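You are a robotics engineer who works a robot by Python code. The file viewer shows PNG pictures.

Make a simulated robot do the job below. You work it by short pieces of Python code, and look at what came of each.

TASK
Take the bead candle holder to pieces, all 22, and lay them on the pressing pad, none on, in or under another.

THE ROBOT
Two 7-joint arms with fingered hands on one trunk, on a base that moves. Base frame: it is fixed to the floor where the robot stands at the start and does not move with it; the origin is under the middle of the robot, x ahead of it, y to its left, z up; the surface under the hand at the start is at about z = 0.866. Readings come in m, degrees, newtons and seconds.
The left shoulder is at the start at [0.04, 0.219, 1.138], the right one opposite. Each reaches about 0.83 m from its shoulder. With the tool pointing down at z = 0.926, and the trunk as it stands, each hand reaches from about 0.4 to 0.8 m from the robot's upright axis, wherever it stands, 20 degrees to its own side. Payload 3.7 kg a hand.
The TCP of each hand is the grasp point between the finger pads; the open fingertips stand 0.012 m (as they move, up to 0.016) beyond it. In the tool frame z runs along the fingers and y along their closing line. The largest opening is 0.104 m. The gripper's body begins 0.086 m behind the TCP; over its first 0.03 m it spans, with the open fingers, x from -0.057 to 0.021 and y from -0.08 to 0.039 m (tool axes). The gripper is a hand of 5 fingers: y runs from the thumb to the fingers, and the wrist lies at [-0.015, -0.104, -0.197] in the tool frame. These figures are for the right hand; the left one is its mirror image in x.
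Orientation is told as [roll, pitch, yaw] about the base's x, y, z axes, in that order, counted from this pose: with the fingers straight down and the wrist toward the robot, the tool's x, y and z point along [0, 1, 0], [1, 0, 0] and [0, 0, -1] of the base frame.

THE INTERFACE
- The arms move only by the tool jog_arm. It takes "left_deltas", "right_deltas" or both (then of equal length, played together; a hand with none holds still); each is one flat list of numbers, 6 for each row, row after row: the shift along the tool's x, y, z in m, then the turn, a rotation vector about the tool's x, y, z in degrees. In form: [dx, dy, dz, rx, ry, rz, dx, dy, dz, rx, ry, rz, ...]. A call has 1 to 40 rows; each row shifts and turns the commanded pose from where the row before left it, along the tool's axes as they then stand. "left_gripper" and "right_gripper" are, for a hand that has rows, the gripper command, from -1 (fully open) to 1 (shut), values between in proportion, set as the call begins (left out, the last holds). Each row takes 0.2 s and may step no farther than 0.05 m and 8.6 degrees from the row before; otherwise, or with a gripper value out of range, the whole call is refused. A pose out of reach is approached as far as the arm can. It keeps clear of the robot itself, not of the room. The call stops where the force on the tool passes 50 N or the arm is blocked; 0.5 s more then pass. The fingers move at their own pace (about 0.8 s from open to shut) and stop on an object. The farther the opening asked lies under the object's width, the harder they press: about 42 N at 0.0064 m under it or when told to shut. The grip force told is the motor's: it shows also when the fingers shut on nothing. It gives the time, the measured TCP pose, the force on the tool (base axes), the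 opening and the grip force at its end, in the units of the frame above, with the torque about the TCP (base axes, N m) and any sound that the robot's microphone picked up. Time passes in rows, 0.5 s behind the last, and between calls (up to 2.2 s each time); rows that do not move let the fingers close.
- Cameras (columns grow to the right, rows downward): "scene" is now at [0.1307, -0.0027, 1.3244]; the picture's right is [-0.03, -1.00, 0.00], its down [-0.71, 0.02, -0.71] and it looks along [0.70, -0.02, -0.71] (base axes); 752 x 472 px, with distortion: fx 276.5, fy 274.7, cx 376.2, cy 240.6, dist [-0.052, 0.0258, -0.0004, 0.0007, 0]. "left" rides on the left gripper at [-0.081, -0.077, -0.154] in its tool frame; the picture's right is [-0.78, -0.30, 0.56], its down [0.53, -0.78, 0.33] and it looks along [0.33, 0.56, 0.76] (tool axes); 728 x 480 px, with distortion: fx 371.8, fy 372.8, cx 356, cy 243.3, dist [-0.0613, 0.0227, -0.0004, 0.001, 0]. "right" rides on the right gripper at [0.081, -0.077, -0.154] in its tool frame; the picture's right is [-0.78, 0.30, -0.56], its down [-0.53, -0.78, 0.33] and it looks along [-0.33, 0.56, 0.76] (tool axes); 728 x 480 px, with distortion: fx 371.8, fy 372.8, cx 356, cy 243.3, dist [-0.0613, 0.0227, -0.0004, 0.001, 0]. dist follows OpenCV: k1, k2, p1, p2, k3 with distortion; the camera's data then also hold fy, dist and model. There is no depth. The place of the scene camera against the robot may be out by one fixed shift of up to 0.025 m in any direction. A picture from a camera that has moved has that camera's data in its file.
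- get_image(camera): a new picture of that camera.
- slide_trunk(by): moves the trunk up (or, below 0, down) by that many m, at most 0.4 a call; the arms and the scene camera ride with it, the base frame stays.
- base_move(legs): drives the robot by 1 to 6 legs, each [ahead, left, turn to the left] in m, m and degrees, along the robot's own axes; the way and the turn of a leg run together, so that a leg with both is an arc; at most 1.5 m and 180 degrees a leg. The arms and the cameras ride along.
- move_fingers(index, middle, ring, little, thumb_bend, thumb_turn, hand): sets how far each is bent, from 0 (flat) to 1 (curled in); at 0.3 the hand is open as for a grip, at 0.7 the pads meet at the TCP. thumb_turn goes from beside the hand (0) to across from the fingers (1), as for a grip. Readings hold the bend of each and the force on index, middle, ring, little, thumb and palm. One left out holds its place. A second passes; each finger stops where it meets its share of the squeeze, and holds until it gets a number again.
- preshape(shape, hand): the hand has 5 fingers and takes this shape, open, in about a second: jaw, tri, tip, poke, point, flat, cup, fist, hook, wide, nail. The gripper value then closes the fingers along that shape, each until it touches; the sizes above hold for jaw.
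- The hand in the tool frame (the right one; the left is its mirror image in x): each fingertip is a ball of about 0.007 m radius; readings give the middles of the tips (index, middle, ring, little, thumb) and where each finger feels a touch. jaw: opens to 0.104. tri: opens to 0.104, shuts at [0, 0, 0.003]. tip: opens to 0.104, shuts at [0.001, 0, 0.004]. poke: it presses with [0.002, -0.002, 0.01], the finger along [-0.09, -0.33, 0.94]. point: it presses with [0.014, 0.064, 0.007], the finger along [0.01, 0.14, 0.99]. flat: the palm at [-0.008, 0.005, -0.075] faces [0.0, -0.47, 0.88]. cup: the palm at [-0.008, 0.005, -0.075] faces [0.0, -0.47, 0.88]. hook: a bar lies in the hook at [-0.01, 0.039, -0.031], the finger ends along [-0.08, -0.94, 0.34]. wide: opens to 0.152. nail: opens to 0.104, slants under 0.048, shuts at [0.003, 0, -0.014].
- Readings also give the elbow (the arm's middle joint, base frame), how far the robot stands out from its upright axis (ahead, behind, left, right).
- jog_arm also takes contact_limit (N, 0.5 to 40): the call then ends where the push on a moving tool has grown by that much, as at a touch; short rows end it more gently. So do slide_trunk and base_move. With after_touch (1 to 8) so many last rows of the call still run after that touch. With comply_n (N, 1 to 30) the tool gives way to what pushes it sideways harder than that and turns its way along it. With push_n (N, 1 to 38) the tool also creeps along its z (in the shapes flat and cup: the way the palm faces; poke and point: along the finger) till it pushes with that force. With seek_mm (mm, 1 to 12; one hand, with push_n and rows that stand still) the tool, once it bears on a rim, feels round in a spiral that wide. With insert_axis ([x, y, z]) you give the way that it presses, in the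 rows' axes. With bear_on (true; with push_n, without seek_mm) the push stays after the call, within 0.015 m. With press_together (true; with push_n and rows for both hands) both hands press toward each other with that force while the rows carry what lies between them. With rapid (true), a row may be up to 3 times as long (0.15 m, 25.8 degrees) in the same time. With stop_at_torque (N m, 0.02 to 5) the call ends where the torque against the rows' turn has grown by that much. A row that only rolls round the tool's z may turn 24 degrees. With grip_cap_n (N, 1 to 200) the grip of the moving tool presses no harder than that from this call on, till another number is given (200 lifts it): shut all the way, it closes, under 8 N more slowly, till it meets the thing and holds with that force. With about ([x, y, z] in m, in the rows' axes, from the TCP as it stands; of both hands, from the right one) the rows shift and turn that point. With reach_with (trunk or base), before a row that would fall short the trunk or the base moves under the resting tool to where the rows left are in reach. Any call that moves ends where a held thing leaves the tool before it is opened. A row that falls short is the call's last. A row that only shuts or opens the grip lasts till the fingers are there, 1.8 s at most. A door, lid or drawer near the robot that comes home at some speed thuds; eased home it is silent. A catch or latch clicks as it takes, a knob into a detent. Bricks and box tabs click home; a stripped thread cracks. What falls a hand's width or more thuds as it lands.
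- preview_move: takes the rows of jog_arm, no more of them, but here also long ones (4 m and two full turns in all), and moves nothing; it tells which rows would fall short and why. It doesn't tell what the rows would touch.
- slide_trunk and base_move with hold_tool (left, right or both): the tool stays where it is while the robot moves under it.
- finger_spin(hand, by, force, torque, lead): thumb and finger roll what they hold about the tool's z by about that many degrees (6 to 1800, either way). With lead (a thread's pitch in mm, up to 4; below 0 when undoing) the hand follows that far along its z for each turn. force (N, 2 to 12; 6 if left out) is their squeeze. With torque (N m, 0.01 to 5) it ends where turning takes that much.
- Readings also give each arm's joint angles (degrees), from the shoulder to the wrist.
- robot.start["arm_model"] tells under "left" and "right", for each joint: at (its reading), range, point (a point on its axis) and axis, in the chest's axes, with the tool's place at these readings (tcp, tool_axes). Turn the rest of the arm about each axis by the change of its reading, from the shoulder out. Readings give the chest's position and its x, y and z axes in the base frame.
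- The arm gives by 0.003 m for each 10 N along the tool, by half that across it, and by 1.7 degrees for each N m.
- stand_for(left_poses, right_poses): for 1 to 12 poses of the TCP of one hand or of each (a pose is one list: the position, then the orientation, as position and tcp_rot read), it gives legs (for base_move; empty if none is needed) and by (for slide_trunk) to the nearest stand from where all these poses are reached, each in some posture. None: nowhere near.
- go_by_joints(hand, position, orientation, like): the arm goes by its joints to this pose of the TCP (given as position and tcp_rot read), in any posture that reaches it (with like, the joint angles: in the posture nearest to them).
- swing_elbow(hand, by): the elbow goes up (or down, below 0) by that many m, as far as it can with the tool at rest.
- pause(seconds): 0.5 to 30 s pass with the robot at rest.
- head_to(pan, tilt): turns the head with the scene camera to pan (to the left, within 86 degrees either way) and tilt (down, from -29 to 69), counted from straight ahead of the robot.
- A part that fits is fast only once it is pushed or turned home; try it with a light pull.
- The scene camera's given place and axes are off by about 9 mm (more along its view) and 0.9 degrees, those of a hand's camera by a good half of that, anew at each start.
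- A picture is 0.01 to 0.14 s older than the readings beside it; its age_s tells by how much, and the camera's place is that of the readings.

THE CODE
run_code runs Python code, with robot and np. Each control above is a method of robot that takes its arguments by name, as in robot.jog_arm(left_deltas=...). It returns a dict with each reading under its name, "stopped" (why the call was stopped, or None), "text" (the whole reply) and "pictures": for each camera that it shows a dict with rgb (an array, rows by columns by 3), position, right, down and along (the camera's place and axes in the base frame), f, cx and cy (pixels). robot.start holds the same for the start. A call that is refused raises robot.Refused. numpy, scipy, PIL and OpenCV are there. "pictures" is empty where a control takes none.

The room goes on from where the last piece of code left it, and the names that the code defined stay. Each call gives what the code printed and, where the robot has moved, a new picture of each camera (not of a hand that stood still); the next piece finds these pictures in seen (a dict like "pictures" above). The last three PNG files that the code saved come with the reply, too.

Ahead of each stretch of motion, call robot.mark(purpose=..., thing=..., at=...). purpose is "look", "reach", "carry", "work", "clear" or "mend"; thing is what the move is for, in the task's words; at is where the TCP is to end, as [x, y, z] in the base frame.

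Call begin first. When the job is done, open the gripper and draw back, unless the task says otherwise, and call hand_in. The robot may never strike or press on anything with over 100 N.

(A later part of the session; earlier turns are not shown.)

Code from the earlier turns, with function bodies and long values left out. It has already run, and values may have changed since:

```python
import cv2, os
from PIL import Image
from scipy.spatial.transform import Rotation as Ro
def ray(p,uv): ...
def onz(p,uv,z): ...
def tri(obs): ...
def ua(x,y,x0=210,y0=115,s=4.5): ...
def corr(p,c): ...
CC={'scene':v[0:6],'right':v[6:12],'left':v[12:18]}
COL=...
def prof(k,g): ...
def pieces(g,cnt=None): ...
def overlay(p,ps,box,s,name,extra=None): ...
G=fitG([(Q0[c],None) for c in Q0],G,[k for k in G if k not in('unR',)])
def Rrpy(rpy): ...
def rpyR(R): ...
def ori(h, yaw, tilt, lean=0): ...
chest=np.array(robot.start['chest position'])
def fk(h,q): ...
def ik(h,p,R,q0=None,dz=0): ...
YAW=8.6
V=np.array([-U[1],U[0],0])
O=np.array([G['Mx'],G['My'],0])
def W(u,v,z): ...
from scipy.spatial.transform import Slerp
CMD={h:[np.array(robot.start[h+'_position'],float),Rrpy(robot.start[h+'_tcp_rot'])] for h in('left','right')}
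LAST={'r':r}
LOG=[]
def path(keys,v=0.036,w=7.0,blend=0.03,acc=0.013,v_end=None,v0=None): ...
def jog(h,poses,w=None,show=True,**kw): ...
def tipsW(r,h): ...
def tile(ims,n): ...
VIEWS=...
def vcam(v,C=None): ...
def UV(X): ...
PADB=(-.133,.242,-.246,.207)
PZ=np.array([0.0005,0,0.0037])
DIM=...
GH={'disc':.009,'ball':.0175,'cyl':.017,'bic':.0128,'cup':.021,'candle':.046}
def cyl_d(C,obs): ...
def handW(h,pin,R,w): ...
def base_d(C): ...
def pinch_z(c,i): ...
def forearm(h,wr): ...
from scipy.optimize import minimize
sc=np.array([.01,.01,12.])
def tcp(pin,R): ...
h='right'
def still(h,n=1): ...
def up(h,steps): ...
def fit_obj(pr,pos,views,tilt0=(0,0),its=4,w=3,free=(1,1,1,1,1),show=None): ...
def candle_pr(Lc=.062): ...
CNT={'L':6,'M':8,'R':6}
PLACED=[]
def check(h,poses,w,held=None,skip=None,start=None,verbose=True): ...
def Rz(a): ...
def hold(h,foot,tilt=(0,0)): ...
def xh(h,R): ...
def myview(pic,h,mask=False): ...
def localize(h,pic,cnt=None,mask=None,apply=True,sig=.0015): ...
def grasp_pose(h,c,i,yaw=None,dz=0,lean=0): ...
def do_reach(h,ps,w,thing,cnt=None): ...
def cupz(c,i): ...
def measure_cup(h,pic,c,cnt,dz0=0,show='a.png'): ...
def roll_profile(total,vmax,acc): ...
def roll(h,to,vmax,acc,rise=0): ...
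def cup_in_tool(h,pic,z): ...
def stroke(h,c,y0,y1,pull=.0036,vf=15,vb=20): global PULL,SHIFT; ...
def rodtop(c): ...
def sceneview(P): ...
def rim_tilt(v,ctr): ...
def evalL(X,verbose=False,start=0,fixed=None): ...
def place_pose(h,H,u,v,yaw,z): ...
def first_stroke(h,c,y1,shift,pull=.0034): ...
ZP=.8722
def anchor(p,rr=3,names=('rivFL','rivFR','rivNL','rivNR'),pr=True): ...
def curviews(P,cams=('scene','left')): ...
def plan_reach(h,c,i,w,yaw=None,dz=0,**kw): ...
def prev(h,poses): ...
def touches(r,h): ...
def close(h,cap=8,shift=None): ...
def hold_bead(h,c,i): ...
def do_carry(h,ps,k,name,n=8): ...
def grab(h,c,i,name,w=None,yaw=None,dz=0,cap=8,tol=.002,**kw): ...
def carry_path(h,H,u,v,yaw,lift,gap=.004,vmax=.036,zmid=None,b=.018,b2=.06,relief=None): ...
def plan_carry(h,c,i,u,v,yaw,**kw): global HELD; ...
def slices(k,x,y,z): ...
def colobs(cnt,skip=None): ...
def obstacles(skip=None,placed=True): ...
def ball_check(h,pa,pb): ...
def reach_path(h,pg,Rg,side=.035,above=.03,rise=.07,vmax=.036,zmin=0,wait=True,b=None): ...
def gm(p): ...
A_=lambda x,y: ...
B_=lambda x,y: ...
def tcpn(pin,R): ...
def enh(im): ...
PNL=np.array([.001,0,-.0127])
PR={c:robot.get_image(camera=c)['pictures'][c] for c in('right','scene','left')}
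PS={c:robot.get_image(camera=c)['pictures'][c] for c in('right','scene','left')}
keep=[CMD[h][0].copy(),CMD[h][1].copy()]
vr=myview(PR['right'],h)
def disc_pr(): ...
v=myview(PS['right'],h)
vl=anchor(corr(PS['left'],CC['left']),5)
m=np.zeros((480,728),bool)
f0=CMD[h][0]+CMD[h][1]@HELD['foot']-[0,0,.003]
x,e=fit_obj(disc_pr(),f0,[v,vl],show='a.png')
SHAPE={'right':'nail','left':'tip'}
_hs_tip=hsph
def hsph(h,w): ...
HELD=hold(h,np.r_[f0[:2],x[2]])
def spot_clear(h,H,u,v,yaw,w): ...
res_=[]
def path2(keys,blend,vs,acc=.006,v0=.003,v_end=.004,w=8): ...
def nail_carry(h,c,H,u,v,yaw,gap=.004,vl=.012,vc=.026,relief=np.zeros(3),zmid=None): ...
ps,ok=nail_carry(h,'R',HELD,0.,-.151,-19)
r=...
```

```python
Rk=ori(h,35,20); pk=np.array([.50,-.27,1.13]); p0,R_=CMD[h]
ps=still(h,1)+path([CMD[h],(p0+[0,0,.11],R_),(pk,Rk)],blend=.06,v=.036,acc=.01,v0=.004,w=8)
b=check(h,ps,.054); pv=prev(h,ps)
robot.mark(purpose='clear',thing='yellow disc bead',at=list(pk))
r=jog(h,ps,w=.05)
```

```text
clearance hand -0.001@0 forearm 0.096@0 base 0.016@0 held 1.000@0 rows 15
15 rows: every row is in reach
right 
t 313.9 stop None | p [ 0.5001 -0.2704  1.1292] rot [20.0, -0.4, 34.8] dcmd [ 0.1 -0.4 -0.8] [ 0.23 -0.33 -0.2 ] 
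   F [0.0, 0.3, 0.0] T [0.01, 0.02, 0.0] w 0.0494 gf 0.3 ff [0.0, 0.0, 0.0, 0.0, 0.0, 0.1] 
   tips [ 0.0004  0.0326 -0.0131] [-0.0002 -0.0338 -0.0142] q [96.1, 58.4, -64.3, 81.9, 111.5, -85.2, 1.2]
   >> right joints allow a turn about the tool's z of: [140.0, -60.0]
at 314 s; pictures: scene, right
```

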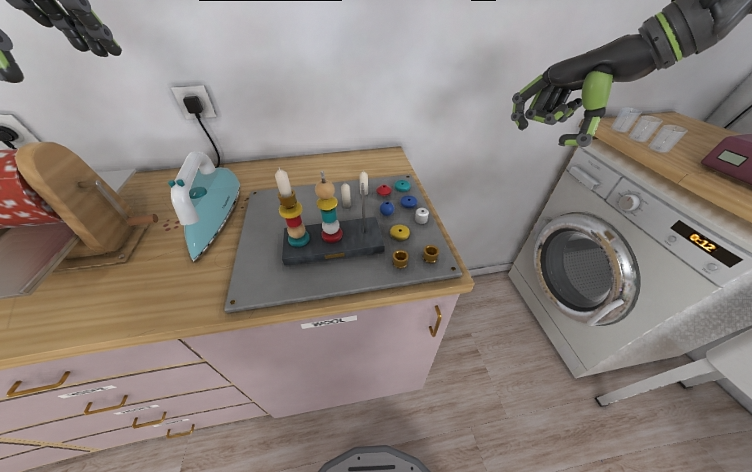

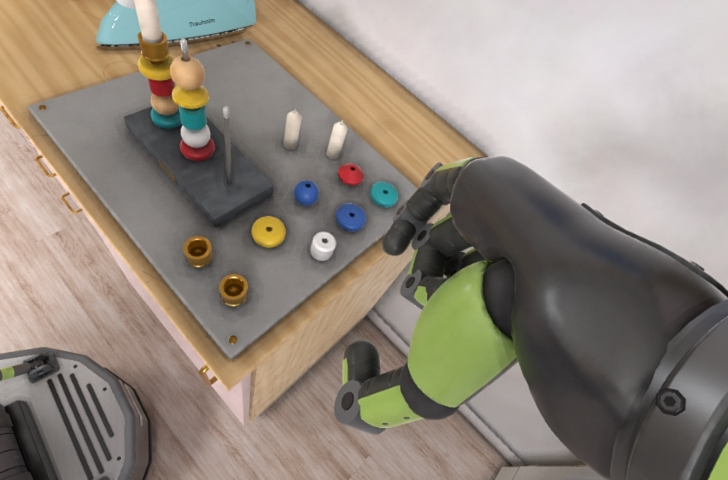

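```python
h='left'
LSEQ=[('L',5,30,'tip',12),('L',4,0,'tip',20),('L',3,30,'tip',12),('L',2,30,'tip',12),('L',1,30,'tip',12),('M',4,30,'tip',55),('M',3,30,'tip',68),('M',2,30,'tip',76),('M',1,30,'tip',80),('L',0,20,'nail',20),('M',0,20,'nail',76)]
PNL_={'right':PNL,'left':PNL*[-1,1,1]}
def pin_tool(h,shape): return PZ*([1,1,1] if h=='right' else [-1,1,1]) if shape=='tip' else PNL_[h]
def mkpreL():
    global PREL
    cnt=dict(CNT); PREL=[]
    for c,i,tl,sh,gy in LSEQ:
        if i>=cnt[c]: PREL.append(None); continue
        k=COL[c][i]; cnt[c]=i; w=2*DIM[k][0]+(.014 if sh=='tip' else .008); SHAPE['left']=sh
        R=ori('left',gy,tl); p=np.array([G[c+'x'],G[c+'y'],pinch_z(c,i)])-R@pin_tool('left',sh)
        C=handW('left',p+R@PZ,R,w); print(c,k,'grasp clearance %.3f'%cyl_d(C,np.array(colobs(cnt,c))).min())
        PREL.append((c,k,w,C,np.array(colobs(cnt)),gy,tl,sh))
    SHAPE['left']='tip'
def evalL2(X,verbose=False,start=0):
    cost=0; placed=[s for p in PLACED for s in slices(p['k'],p['xy'][0],p['xy'][1],ZP)]; keep=SHAPE['left']
    for n,pre in enumerate(PREL):
        if n<start or pre is None: continue
        c,k,w,Cg,obs,gy,tl,sh=pre; SHAPE['left']=sh
        u,v,yw=X[n]; R_,H=DIM[k]; P=W(u,v,ZP)
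        R=ori('left',yw,tl); p=P+[0,0,GH[k] if sh=='tip' else .012]-R@pin_tool('left',sh); C=handW('left',p+R@PZ,R,w)
        FA,D=forearm('left',p+R@np.array([.015,-.104,-.197]))
        d1=min(cyl_d(C,obs).min()-.008,cyl_d(FA,obs).min()-.015); d2=base_d(C).min()
        pl=np.array(placed); tall=np.where(pl[:,4]-ZP>.05,.008,np.where(pl[:,4]-ZP>.02,.004,0))
        d3=(cyl_d(C,pl)-tall).min(); dg=(cyl_d(Cg,pl)-tall).min(); gap=(np.linalg.norm(pl[:,:2]-P[:2],axis=1)-pl[:,2]-R_).min()
        ex={'ball':.03,'candle':.03,'cup':.015,'bic':.008}.get(k,0)
        eg=min(u-PADB[0]-ex,PADB[1]-u,v-PADB[2]-ex,PADB[3]-v-ex*.4)-R_
        gb=np.linalg.norm(np.maximum(np.abs([u,v])-[.047,.105],0))-R_ if (abs(u)>.047 or abs(v)>.105) else -R_-min(.047-abs(u),.105-abs(v))
        f=lambda d,t:(max(0,t-d)/.01)**2; yr=yw-YAW
        cost+=f(d1,.022)+f(d2,.015)+1.5*f(d3,.018)+f(dg,.02)+f(gap,.025)+2*f(eg,.018)+2*f(gb,.02)+2*f(.582-D,0)+f(D-.345,0)+.25*((yw-gy)/45)**2+(max(0,yr-72)/8)**2+(max(0,-yr-45)/8)**2+2*np.hypot(u,v)
        if verbose: print(n,c,k,'uv %.3f %.3f yaw %.0f'%(u,v,yw),'col %.3f base %.3f placed %.3f grasp %.3f gap %.3f edge %.3f gb %.3f D %.3f'%(d1,d2,d3,dg,gap,eg,gb,D))
        placed+=slices(k,P[0],P[1],ZP)
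    SHAPE['left']=keep
    return cost
def optL2(X,start=0,it=25):
    def fx(x):
        Y=X.copy(); Y[start:]=x.reshape(-1,3)*sc; return evalL2(Y,start=start)
    s=minimize(fx,(X[start:]/sc).ravel(),method='L-BFGS-B',options=dict(maxiter=it,eps=1e-3)); Y=X.copy(); Y[start:]=s.x.reshape(-1,3)*sc; return Y,s.fun
def drawL2(X,name='b.png'):
    im=np.full((800,960,3),255,np.uint8); f=lambda u,v:(int((.225-v)*1950),int((.255-u)*1950))
    cv2.rectangle(im,f(PADB[0],PADB[2]),f(PADB[1],PADB[3]),(180,180,180),-1); cv2.rectangle(im,f(-.047,-.105),f(.047,.105),(70,70,70),-1)
    for p in PLACED: cv2.circle(im,f(*UV(p['xy'])),int(DIM[p['k']][0]*1950),(220,90,90),-1)
    for n,pre in enumerate(PREL):
        if pre is None: continue
        k=pre[1]; u,v,yw=X[n]; cv2.circle(im,f(u,v),int(DIM[k][0]*1950),(120,120,230),-1); a=np.radians(yw-YAW); L_=DIM[k][0]+.02
        cv2.line(im,f(u-L_*np.cos(a),v-L_*np.sin(a)),f(u+L_*np.cos(a),v+L_*np.sin(a)),(0,120,0),1); cv2.putText(im,'%d %s'%(n,k),(f(u,v)[0]-30,f(u,v)[1]+5),0,.55,(0,0,0),1)
    Image.fromarray(im).save(name)
mkpreL()
inits=[[(.208,.03,15),(.19,.095,10),(.202,.16,20),(.135,.178,25),(.115,.08,0),(.12,.015,-10),(.065,.168,50),(-.09,.10,80),(0,.145,10),(-.075,.165,50),(-.092,.0,78)],
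       [(.208,.03,15),(.19,.095,10),(.202,.16,20),(.135,.178,25),(.118,.015,-10),(.112,.085,0),(.065,.168,50),(-.09,.16,70),(0,.148,20),(-.092,.07,75),(-.092,-.025,78)],
       [(.208,.03,15),(.19,.09,10),(.202,.16,20),(.135,.178,25),(.118,.015,-10),(.112,.075,0),(-.088,.16,70),(-.09,-.05,80),(.07,.145,20),(-.01,.16,20),(-.092,.05,78)]]
outs=[optL2(np.array(i,float)) for i in inits]; print([o[1] for o in outs])
XL=min(outs,key=lambda o:o[1])[0]; evalL2(XL,True); drawL2(XL)
```

```text
L candle grasp clearance 0.052
L cup grasp clearance 0.045
L disc grasp clearance 0.049
L cyl grasp clearance 0.050
L ball grasp clearance 0.049
M ball grasp clearance 0.041
M bic grasp clearance 0.023
M cyl grasp clearance 0.018
M ball grasp clearance 0.013
L disc grasp clearance 0.040
M disc grasp clearance 0.009
[np.float64(6.092704161003184), np.float64(5.574704685263126), np.float64(6.279791151884041)]
0 L candle uv 0.206 0.030 yaw 14 col 0.026 base 0.114 placed 0.058 grasp 0.165 gap 0.084 edge 0.026 gb 0.148 D 0.581
1 L cup uv 0.193 0.095 yaw 10 col 0.041 base 0.095 placed 0.035 grasp 0.148 gap 0.041 edge 0.034 gb 0.131 D 0.582
2 L disc uv 0.202 0.156 yaw 17 col 0.124 base 0.108 placed 0.035 grasp 0.131 gap 0.025 edge 0.017 gb 0.141 D 0.569
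3 L cyl uv 0.143 0.175 yaw 38 col 0.087 base 0.070 placed 0.018 grasp 0.131 gap 0.025 edge 0.018 gb 0.104 D 0.483
4 L ball uv 0.115 0.006 yaw -10 col 0.022 base 0.020 placed 0.017 grasp 0.106 gap 0.025 edge 0.109 gb 0.050 D 0.544
5 M ball uv 0.113 0.066 yaw 6 col 0.029 base 0.014 placed 0.017 grasp 0.125 gap 0.024 edge 0.111 gb 0.048 D 0.502
6 M bic uv 0.085 0.166 yaw 66 col 0.036 base 0.017 placed 0.019 grasp 0.109 gap 0.024 edge 0.018 gb 0.051 D 0.430
7 M cyl uv -0.060 0.136 yaw 86 col 0.039 base 0.012 placed 0.112 grasp 0.098 gap 0.113 edge 0.056 gb 0.019 D 0.342
8 M ball uv 0.023 0.161 yaw 62 col 0.021 base 0.016 placed 0.018 grasp 0.075 gap 0.024 edge 0.016 gb 0.038 D 0.368
9 L disc uv -0.093 0.041 yaw 66 col 0.050 base 0.014 placed 0.023 grasp 0.016 gap 0.063 edge 0.018 gb 0.024 D 0.361
10 M disc uv -0.092 -0.046 yaw 68 col 0.050 base 0.015 placed 0.019 grasp 0.031 gap 0.043 edge 0.018 gb 0.023 D 0.428
at 314 s; pictures: b.png
```

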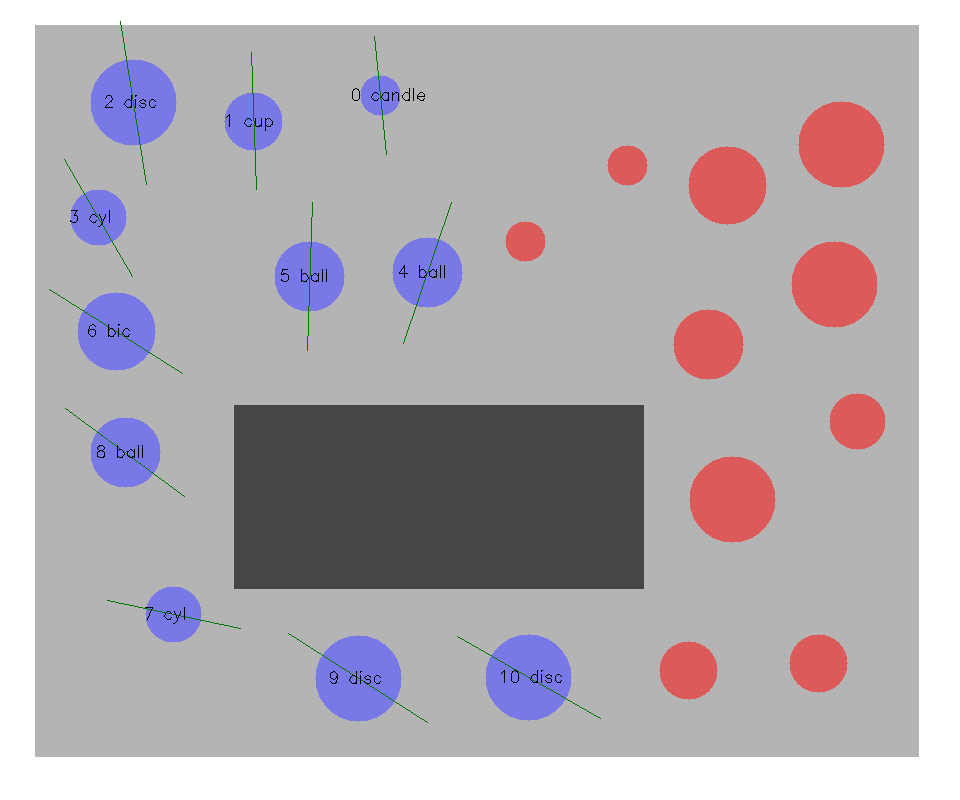

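```python
h='left'; rL=LAST['r']
CMD[h]=[np.mean([r_[h+'_position'] for r_ in LOG[-20:]],0),Rrpy(np.mean([r_[h+'_tcp_rot'] for r_ in LOG[-20:]],0))]; print(CMD[h][0],rpyR(CMD[h][1]))
pg,Rg=grasp_pose(h,'L',5,12)
robot.mark(purpose='reach',thing='left candle',at=list(pg))
r=robot.preshape(shape='tip',hand=h); LAST['r']=r
ps=path([CMD[h],(pg-xh(h,Rg)*.022+[0,0,.06],Rg),(pg,Rg)],blend=.04,v=.034,acc=.01,w=8)
b=check(h,ps,.045); pv=prev(h,ps)
if min(b)>0 and 'every row' in pv['text']: r,pic=do_reach(h,ps,.045,'left candle')
rA=r; PA={c:robot.get_image(camera=c)['pictures'][c] for c in('right','scene','left')}
_=overlay(myview(pic,h),pieces(G,CNT),(260,200,520,440),4,'a.png',tipsW(r,h))
```

```text
[0.4533 0.2826 1.2493] [-0.14  0.    0.1 ]
clearance hand 0.004@11 forearm 0.164@11 base 0.143@11 held 1.000@0 rows 12
12 rows: every row is in reach
left 
t 318.4 stop None | p [0.5364 0.1342 1.0499] rot [-29.7, 0.0, 11.8] dcmd [-1.7 -1.   1.1] [ 0.29  0.06 -0.2 ] 
   F [1.4, -0.5, 0.6] T [0.01, 0.0, -0.01] w 0.044 gf 0.1 ff [0.0, 0.1, 0.1, 0.0, 0.1, 0.0] 
   tips [-0.0006  0.0287  0.0048] [-0.0007 -0.0312  0.003 ] q [80.8, 49.7, -62.2, 111.2, 63.8, -74.3, 80.8]
   >> left joints allow a turn about the tool's z of: [200.0, -150.0]
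pose err [-2.3 -0.8  2.1]
localize [-0.2  0.7 -0.2] n 312 med 0.27
off target [-1.   0.4  0.6]
at 318 s; pictures: scene, left, a.png
```

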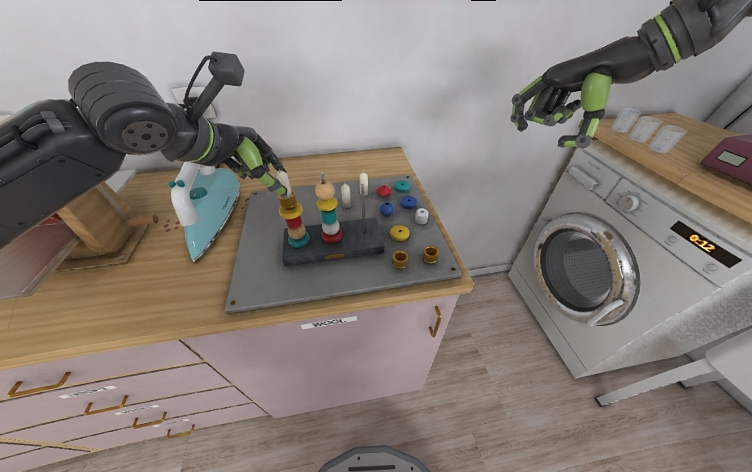

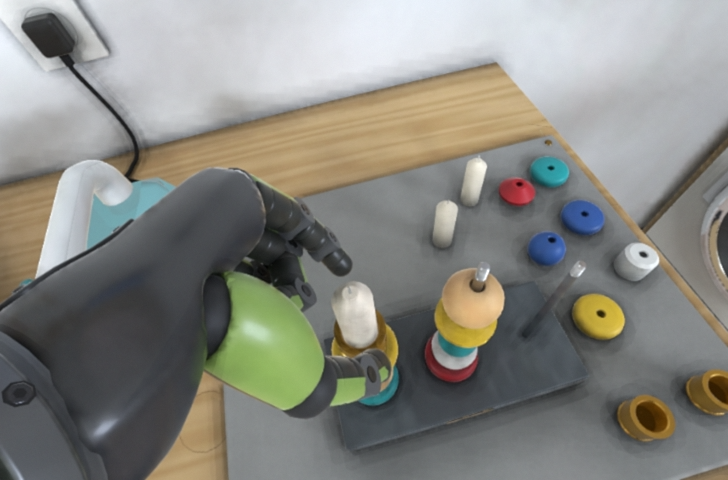

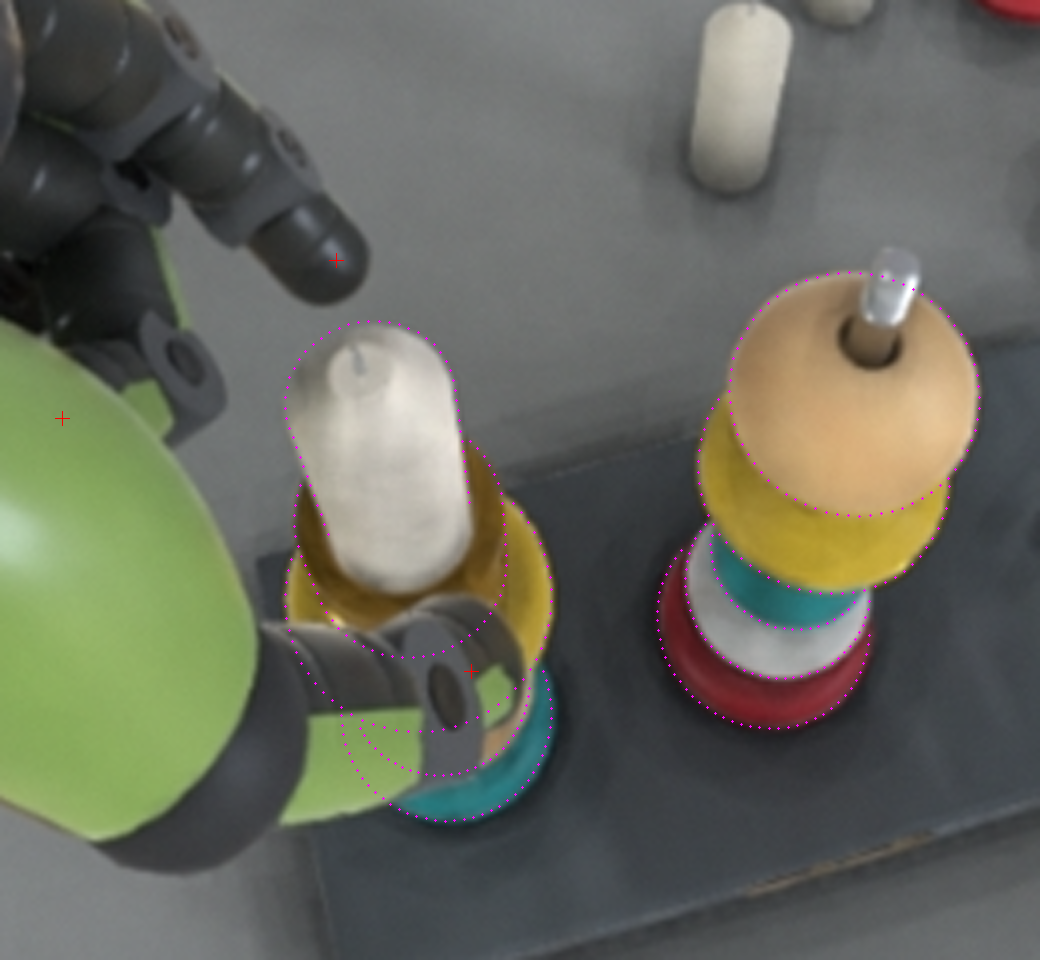

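```python
v1=vcam(VIEWS[3]); v0=vcam(VIEWS[2]); s0=vcam(VIEWS[0])
Image.fromarray(tile([overlay(v1,None,(20,70,240,300),4,None),overlay(v0,None,(300,170,480,360),4,None)],2)).save('a.png')
overlay(s0,None,(155,140,265,275),7,'b.png')
_=overlay(PA['right'],None,(80,0,280,70),5,'c.png')
```

```text
at 318 s; pictures: a.png, b.png, c.png
```

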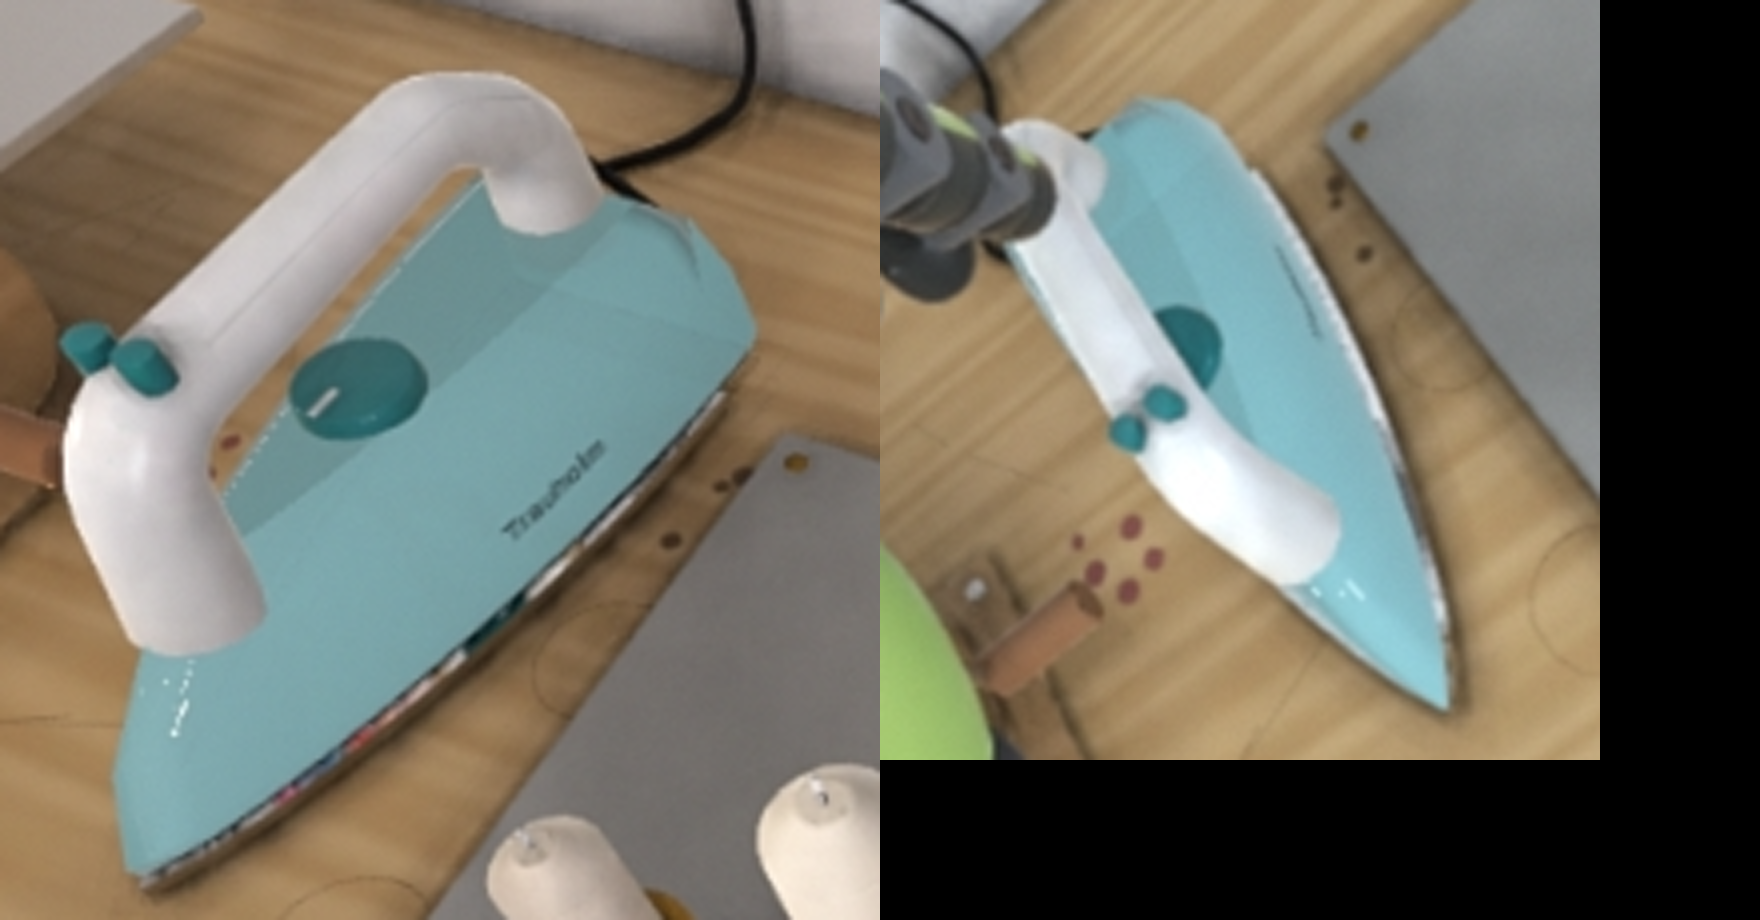

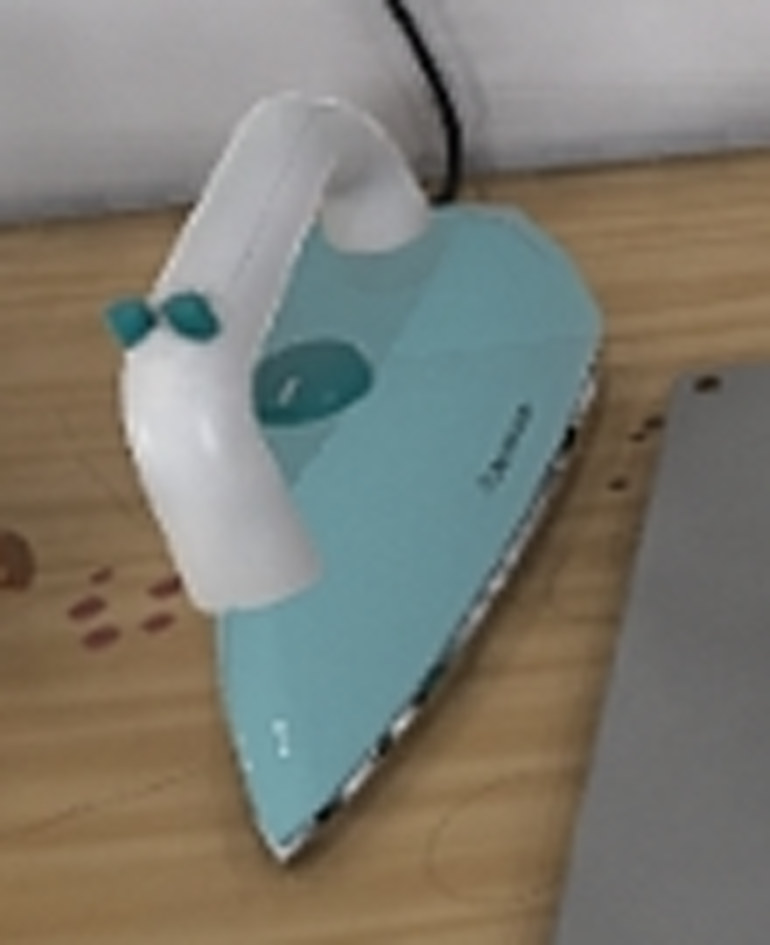

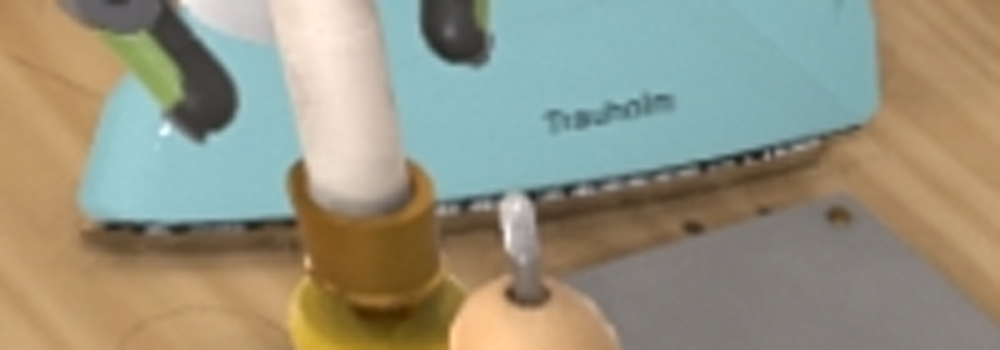

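```python
a_=lambda x,y:np.array(ua(x,y,20,70,4)); l_=lambda x,y:np.array(ua(x-880,y,300,170,4)); s_=lambda x,y:np.array(ua(x,y,155,140,7))
for n,o in dict(btnR=[(v1,a_(138,357)),(v0,l_(1163,402)),(s0,s_(185,310))],btnL=[(v1,a_(85,342)),(v0,l_(1126,432)),(s0,s_(127,316))],nose=[(v1,a_(140,885)),(v0,l_(1450,712)),(s0,s_(283,858))],
  dial=[(v1,a_(355,385)),(s0,s_(308,378))],rearbend=[(v1,a_(480,115)),(v0,l_(1040,160)),(s0,s_(295,140))],rearfoot=[(v1,a_(548,200)),(s0,s_(378,220))],frontfoot=[(v1,a_(200,610)),(v0,l_(1292,538)),(s0,s_(252,570))],
  frontbend=[(v1,a_(135,440)),(v0,l_(1195,465)),(s0,s_(188,400))],rearR=[(v1,a_(757,335)),(s0,s_(603,325))],rearTop=[(v1,a_(690,222)),(v0,l_(1165,102)),(s0,s_(515,212))]).items():
    X_,e=tri(o); print(n,UV(X_),round(X_[2],3),np.abs(e).max().round(1))
```

```text
btnR [0.1076 0.2936] 1.003 0.9
btnL [0.1071 0.3099] 1.003 0.7
nose [0.0099 0.3024] 0.866 0.6
dial [0.1617 0.3   ] 0.941 0.3
rearbend [0.2462 0.2984] 0.984 3.5
rearfoot [0.2652 0.3004] 0.939 0.5
frontfoot [0.0782 0.3019] 0.924 1.3
frontbend [0.0963 0.3022] 0.978 1.1
rearR [0.2896 0.2465] 0.869 0.4
rearTop [0.2723 0.2506] 0.933 2.7
at 318 s; pictures: none, as the robot has not moved
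```

```python
def cylUV(u,v,r_,z0,z1): P=W(u,v,0); return (P[0],P[1],r_,z0,z1)
FIXED=[cylUV(u,.301,r_,.864,z1) for u,r_,z1 in[(.025,.014,.91),(.045,.022,.92),(.07,.032,.925),(.10,.042,.925),(.14,.051,.925),(.18,.057,.928),(.22,.06,.932),(.25,.06,.935)]]
FIXED+=[cylUV(u,.301,.018,.864,z1) for u,z1 in[(.08,.975),(.095,.998),(.108,1.007),(.13,1.0),(.15,1.0),(.17,1.0),(.19,1.0),(.21,1.0),(.23,1.0),(.25,.998),(.268,.975)]]
for n,uv in dict(footNear=(128,265),footFar=(148,228),panelNear=(103,254),panelFar=(132,235)).items(): print(n,UV(onz(s0,uv,.868)))
pl=UV(onz(s0,(115,250),.872))[1]
for uv in[(20,160),(40,146),(65,148),(100,175)]:
    o,d=ray(s0,uv); t=(pl-(o-O)@V)/(d@V); X_=o+t*d; print(uv,UV(X_),X_[2])
FIXED+=[cylUV(u,pl+.02,.03,.864,1.09) for u in(0.0,.04,.08,.12)]
_colobs=colobs
def colobs(cnt,skip=None): return _colobs(cnt,skip)+FIXED
mkpreL(); evalL2(XL,True)
inits=[XL.tolist(),
       [(.208,.02,15),(.195,.075,10),(.2,.13,35),(.15,.165,55),(.115,.006,-10),(.113,.066,6),(.085,.166,66),(-.06,.136,80),(.02,.155,62),(-.093,.041,66),(-.092,-.046,68)],
       [(.208,.02,15),(.195,.075,10),(.145,.16,55),(.2,.13,35),(.115,.006,-10),(.113,.066,6),(.08,.166,66),(-.06,.136,80),(.02,.155,62),(-.093,.041,66),(-.092,-.046,68)]]
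outs=[optL2(np.array(i,float)) for i in inits]; print([o[1] for o in outs])
XL=min(outs,key=lambda o:o[1])[0]; evalL2(XL,True); drawL2(XL)
```

```text
footNear [0.026  0.4427]
footFar [0.1467 0.4464]
panelNear [0.0715 0.5124]
panelFar [0.1268 0.4749]
(20, 160) [0.078  0.4873] 1.0904411146287742
(40, 146) [0.1261 0.4873] 1.0925050648903256
(65, 148) [0.1647 0.4873] 1.070927365745111
(100, 175) [0.1874 0.4873] 0.9977116984130969
L candle grasp clearance 0.052
L cup grasp clearance 0.045
L disc grasp clearance 0.049
L cyl grasp clearance 0.050
L ball grasp clearance 0.049
M ball grasp clearance 0.041
M bic grasp clearance 0.023
M cyl grasp clearance 0.018
M ball grasp clearance 0.013
L disc grasp clearance 0.040
M disc grasp clearance 0.009
0 L candle uv 0.206 0.030 yaw 14 col 0.026 base 0.114 placed 0.058 grasp 0.165 gap 0.084 edge 0.026 gb 0.148 D 0.581
1 L cup uv 0.193 0.095 yaw 10 col 0.041 base 0.095 placed 0.035 grasp 0.148 gap 0.041 edge 0.034 gb 0.131 D 0.582
2 L disc uv 0.202 0.156 yaw 17 col -0.015 base 0.108 placed 0.035 grasp 0.131 gap 0.025 edge 0.017 gb 0.141 D 0.569
3 L cyl uv 0.143 0.175 yaw 38 col -0.017 base 0.070 placed 0.018 grasp 0.131 gap 0.025 edge 0.018 gb 0.104 D 0.483
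4 L ball uv 0.115 0.006 yaw -10 col 0.022 base 0.020 placed 0.017 grasp 0.106 gap 0.025 edge 0.109 gb 0.050 D 0.544
5 M ball uv 0.113 0.066 yaw 6 col 0.029 base 0.014 placed 0.017 grasp 0.125 gap 0.024 edge 0.111 gb 0.048 D 0.502
6 M bic uv 0.085 0.166 yaw 66 col 0.027 base 0.017 placed 0.019 grasp 0.109 gap 0.024 edge 0.018 gb 0.051 D 0.430
7 M cyl uv -0.060 0.136 yaw 86 col 0.039 base 0.012 placed 0.112 grasp 0.098 gap 0.113 edge 0.056 gb 0.019 D 0.342
8 M ball uv 0.023 0.161 yaw 62 col 0.021 base 0.016 placed 0.018 grasp 0.075 gap 0.024 edge 0.016 gb 0.038 D 0.368
9 L disc uv -0.093 0.041 yaw 66 col 0.050 base 0.014 placed 0.023 grasp 0.016 gap 0.063 edge 0.018 gb 0.024 D 0.361
10 M disc uv -0.092 -0.046 yaw 68 col 0.050 base 0.015 placed 0.019 grasp 0.031 gap 0.043 edge 0.018 gb 0.023 D 0.428
[np.float64(8.74294160373335), np.float64(8.04073919115327), np.float64(7.429691192030432)]
0 L candle uv 0.205 0.023 yaw 14 col 0.022 base 0.113 placed 0.052 grasp 0.165 gap 0.079 edge 0.027 gb 0.147 D 0.582
1 L cup uv 0.194 0.075 yaw 6 col 0.038 base 0.096 placed 0.022 grasp 0.148 gap 0.028 edge 0.033 gb 0.132 D 0.586
2 L disc uv 0.147 0.153 yaw 63 col 0.018 base 0.048 placed 0.057 grasp 0.131 gap 0.054 edge 0.031 gb 0.088 D 0.490
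3 L cyl uv 0.200 0.127 yaw 40 col 0.017 base 0.094 placed 0.015 grasp 0.131 gap 0.022 edge 0.027 gb 0.140 D 0.540
4 L ball uv 0.107 0.005 yaw -13 col 0.019 base 0.013 placed 0.013 grasp 0.111 gap 0.027 edge 0.117 gb 0.042 D 0.543
5 M ball uv 0.112 0.065 yaw 8 col 0.026 base 0.012 placed 0.016 grasp 0.123 gap 0.024 edge 0.112 gb 0.047 D 0.496
6 M bic uv 0.082 0.166 yaw 66 col 0.028 base 0.017 placed 0.033 grasp 0.104 gap 0.023 edge 0.018 gb 0.050 D 0.428
7 M cyl uv -0.062 0.135 yaw 86 col 0.040 base 0.014 placed 0.111 grasp 0.092 gap 0.113 edge 0.056 gb 0.019 D 0.341
8 M ball uv 0.021 0.162 yaw 63 col 0.021 base 0.016 placed 0.018 grasp 0.075 gap 0.023 edge 0.015 gb 0.039 D 0.366
9 L disc uv -0.093 0.041 yaw 66 col 0.050 base 0.014 placed 0.023 grasp 0.016 gap 0.062 edge 0.018 gb 0.024 D 0.361
10 M disc uv -0.092 -0.046 yaw 68 col 0.050 base 0.015 placed 0.019 grasp 0.031 gap 0.042 edge 0.019 gb 0.023 D 0.428
at 318 s; pictures: b.png
```

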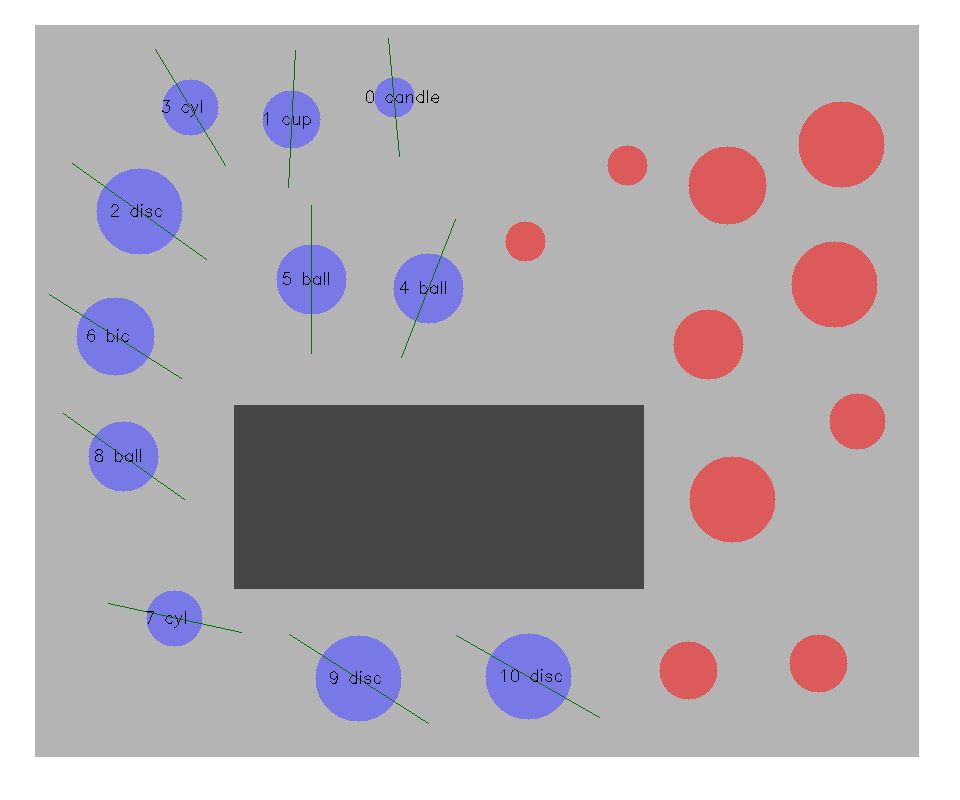

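```python
r=close(h,10)
PB={c:robot.get_image(camera=c)['pictures'][c] for c in('right','scene','left')}
v=myview(PB['left'],h); m=np.zeros((480,728),bool); m[318:,:]=True; v['mask']=m
vr=anchor(corr(PB['right'],CC['right']),5); m=np.zeros((480,728),bool); m[36:,:]=True; vr['mask']=m
sv=anchor(corr(PB['scene'],CC['scene']),3); m=np.zeros((472,752),bool); m[194:,:]=True; m[:,:283]=True; sv['mask']=m
f0=np.array([G['Lx'],G['Ly'],cupz('L',4)+.0304-.0177])
x,e=fit_obj(candle_pr(.0638),f0,[v,vr,sv],free=(0,0,0,1,1),show='a.png'); print(x[:3]-f0,np.degrees(x[3:]),e)
v=myview(PA['left'],h); m=np.zeros((480,728),bool); m[335:,:]=True; v['mask']=m
x0,e=fit_obj(candle_pr(.0638),f0,[v],free=(0,0,0,1,1)); print('before',np.degrees(x0[3:]),e)
```

```text
t 320.5 stop None | p [0.5365 0.1343 1.0497] rot [-29.7, 0.0, 11.8] dcmd [-0.6 -1.3  0.3] [ 0.29  0.06 -0.2 ] 
   F [0.7, 0.2, 0.2] T [-0.02, -0.02, 0.0] w 0.0176 gf 10.0 ff [8.7, 0.0, 0.0, 0.1, 8.5, 0.0] 
   tips [0.0002 0.0135 0.0047] [ 0.0005 -0.0155  0.0018] q [80.8, 49.7, -62.2, 111.2, 63.8, -74.3, 80.8]
   >> left_touch: [[-0.0007, 0.0094, 0.0034], -, -, -, [0.001, -0.0112, 0.0016]]
   >> left joints allow a turn about the tool's z of: [200.0, -150.0]
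   touch 0 [ 9.7 -0.3 -2.6] from tip [-4.  -1.   1.6]
   touch 4 [-11.   -2.3  -1.9] from tip [ 4.1  1.4 -0.1]
anchor 3 [ 0.3  0.5 -0.5] [ 0.03  0.02 -0.07] res [ 0.1 -0.1 -0.1  0.1  0.   0. ]
anchor 4 [0.2 0.1 0.3] [ 0.   -0.01  0.04] res [-0.4  0.1  0.2  0.   0.3 -0.2 -0.   0.2]
[0. 0. 0.] [ 0.4017 -1.0874] 0.48135452739225315
before [-0.2867  0.0933] 0.17008347990632466
at 320 s; pictures: scene, left, a.png
```

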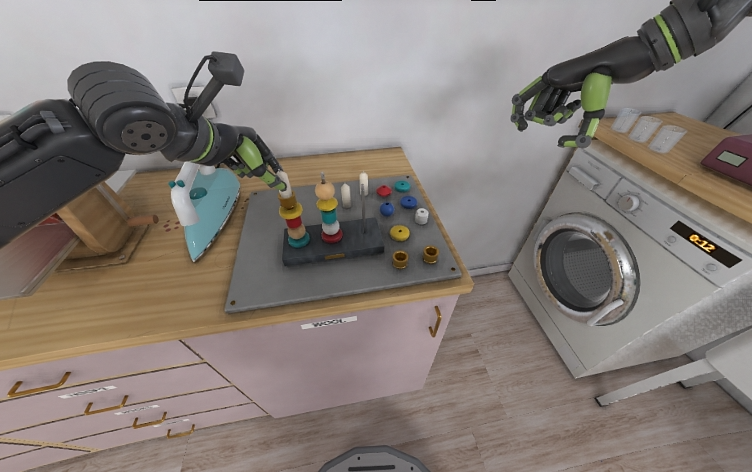

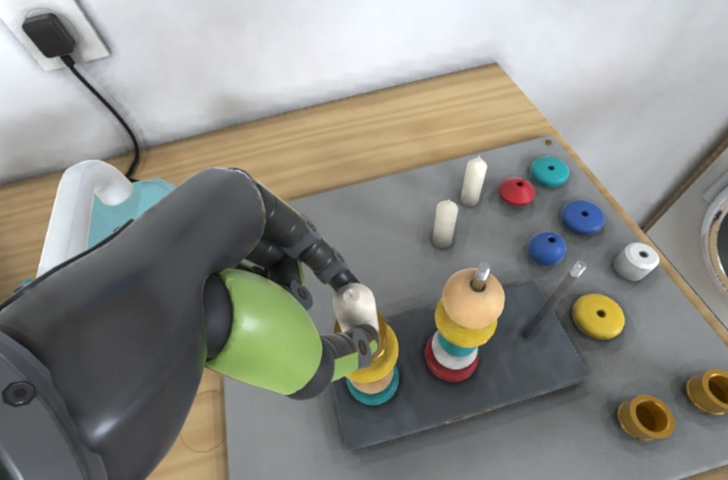

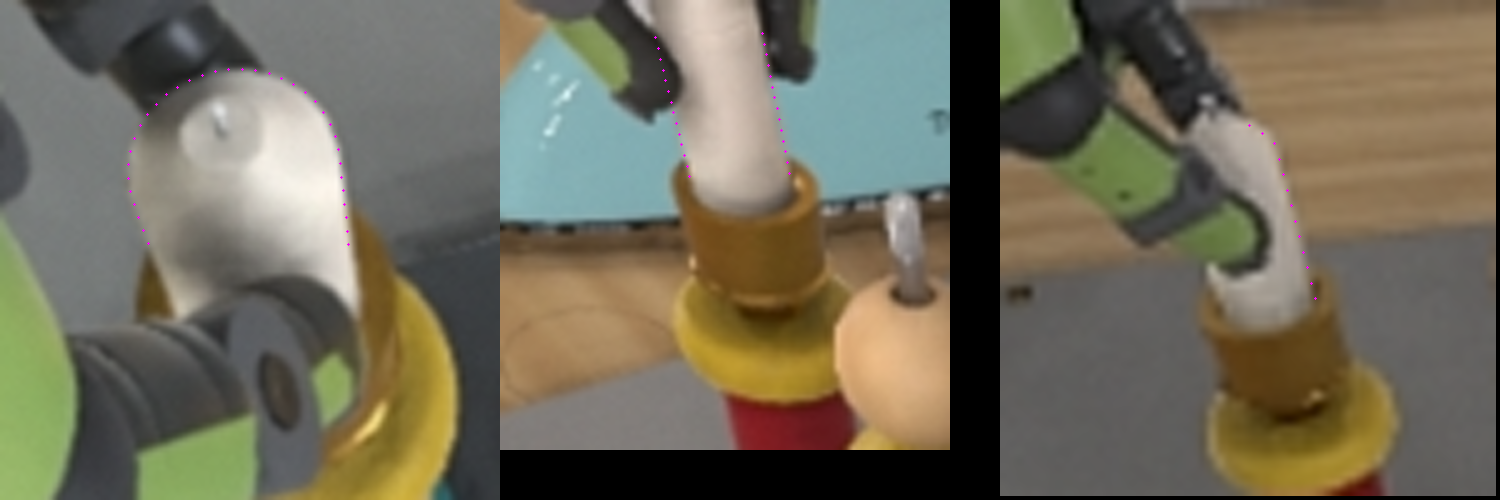

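```python
HELD=hold(h,f0,x[3:]*.5); CNT['L']=5
ps,pp,Rp=carry_path(h,HELD,.203,.024,14,.03,gap=.005)
GH['candle']=.045
b=check(h,ps[4:],.021,'candle',start=ps[3]); pv=prev(h,ps)
if min(b)>.008 and 'every row' in pv['text']:
    r=do_carry(h,ps,'candle','left candle',9)
    pic=robot.get_image(camera=h)['pictures'][h]
    Image.fromarray(tile([overlay(PB['left'],None,(300,250,420,390),5,None),overlay(pic,None,(300,250,420,390),5,None)],2)).save('a.png')
```

```text
clearance hand 0.057@1 forearm 0.044@10 base 0.120@10 held 0.023@0 rows 11
15 rows: every row is in reach
left 
t 324.0 stop None | p [0.7449 0.1196 0.9276] rot [-30.0, 0.4, 13.8] dcmd [-0.5 -0.3  0.7] [ 0.12 -0.15 -0.2 ] 
   F [0.4, 0.0, 0.3] T [0.0, -0.02, -0.01] w 0.0176 gf 10.2 ff [8.5, 0.0, 0.0, 0.0, 8.6, 0.0] 
   tips [0.0002 0.0135 0.0047] [ 0.0005 -0.0155  0.0018] q [76.5, 18.6, -64.8, 46.0, 63.1, -49.6, 48.6]
   >> left_touch: [[-0.0012, 0.0101, 0.0041], -, -, -, [0.0008, -0.0103, 0.0031]]
   >> left joints allow a turn about the tool's z of: [40.0, -40.0]
pose err [-0.5 -0.3  0.7]
setdown: stopped in row 6  foot [0.747  0.1166 0.8718] F [0.1, 0.3, 1.2] w 0.0176 []
at 326 s; pictures: scene, left, a.png
```

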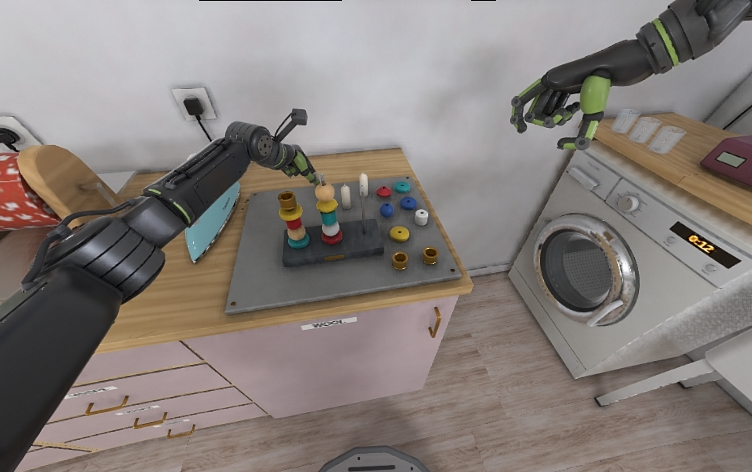

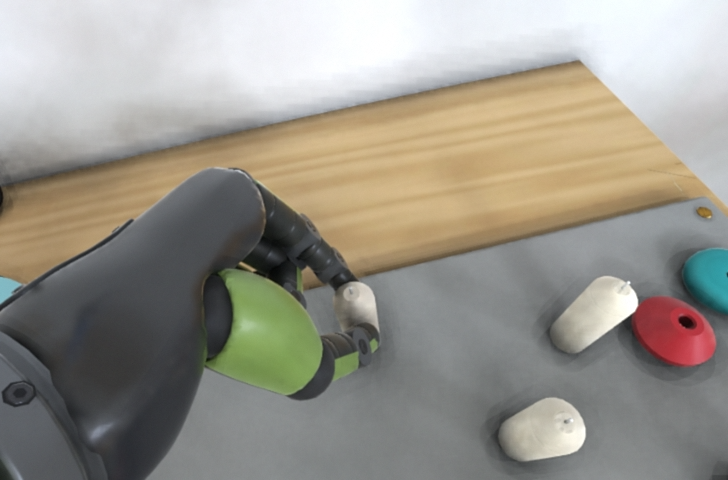

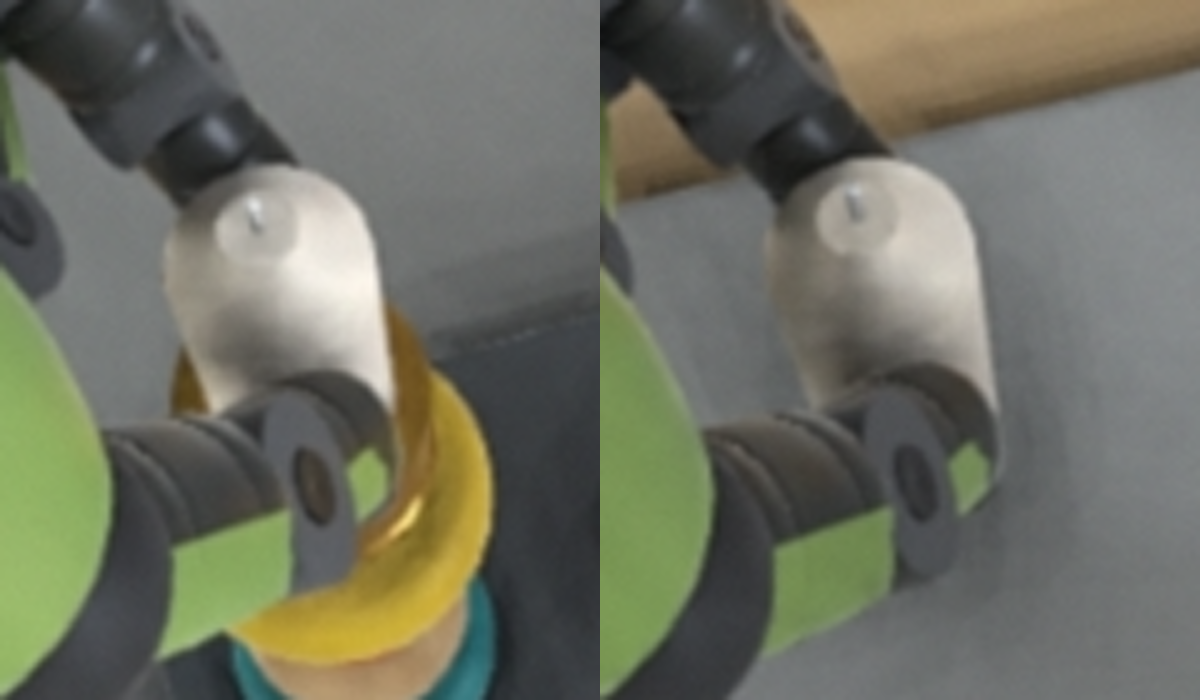

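```python
ax=np.array([G['Lx'],G['Ly']])
for yw in range(-140,101,15):
    R=ori(h,yw,0); pin=np.r_[ax,pinch_z('L',4)+.002]
    C=handW(h,pin,R,.04); q,e=ik(h,tcp(pin,R),R,np.array([88,35,-75,100,60,-88,60+(yw)*1.2]))
    wr=fk(h,q)[2]+chest; FA=np.array([np.r_[wr[5]+(wr[3]-wr[5])*t,.06] for t in(.2,.4,.6,.8,1)])
    print(yw,'%.3f %.3f'%(cyl_d(C,obstacles('L')).min(),cyl_d(FA,obstacles('L')).min()),np.round(q),round(e,1))
```

```text
-140 0.010 0.144 [  94.   14.  -78.   36.  118. -115. -107.] 0.0
-125 0.013 0.153 [  84.   18.  -55.   47.  102. -113.  -87.] 0.0
-110 0.019 0.160 [  81.   24.  -54.   58.  103. -104.  -71.] 0.0
-95 0.015 0.160 [ 79.  29. -54.  68. 101. -95. -55.] 0.0
-80 0.012 0.156 [ 78.  34. -55.  78.  97. -87. -39.] 0.0
-65 0.013 0.153 [ 78.  38. -57.  86.  91. -80. -21.] 0.0
-50 0.018 0.152 [ 79.  41. -60.  93.  83. -76.  -1.] 0.0
-35 0.025 0.152 [ 81.  42. -64.  99.  74. -75.  19.] 0.0
-20 0.033 0.152 [ 84.  41. -68. 103.  66. -79.  39.] 0.0
-5 0.042 0.155 [ 87.  39. -73. 104.  60. -86.  57.] 0.0
10 0.048 0.161 [ 90.  36. -77. 104.  57. -93.  73.] 0.0
25 0.040 0.156 [  93.   31.  -81.  101.   57. -101.   88.] 0.0
40 0.030 0.142 [  96.   27.  -85.   96.   60. -108.  102.] 0.0
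55 0.021 0.128 [  97.   22.  -87.   89.   63. -114.  114.] 0.0
70 0.012 0.119 [ 102.   17.  -95.   81.   73. -115.  127.] 0.0
85 0.006 0.113 [ 107.   12. -103.   73.   85. -115.  138.] 0.0
100 0.004 0.108 [ 109.    7. -111.   63.   97. -115.  147.] 0.0
at 326 s; pictures: none, as the robot has not moved
```

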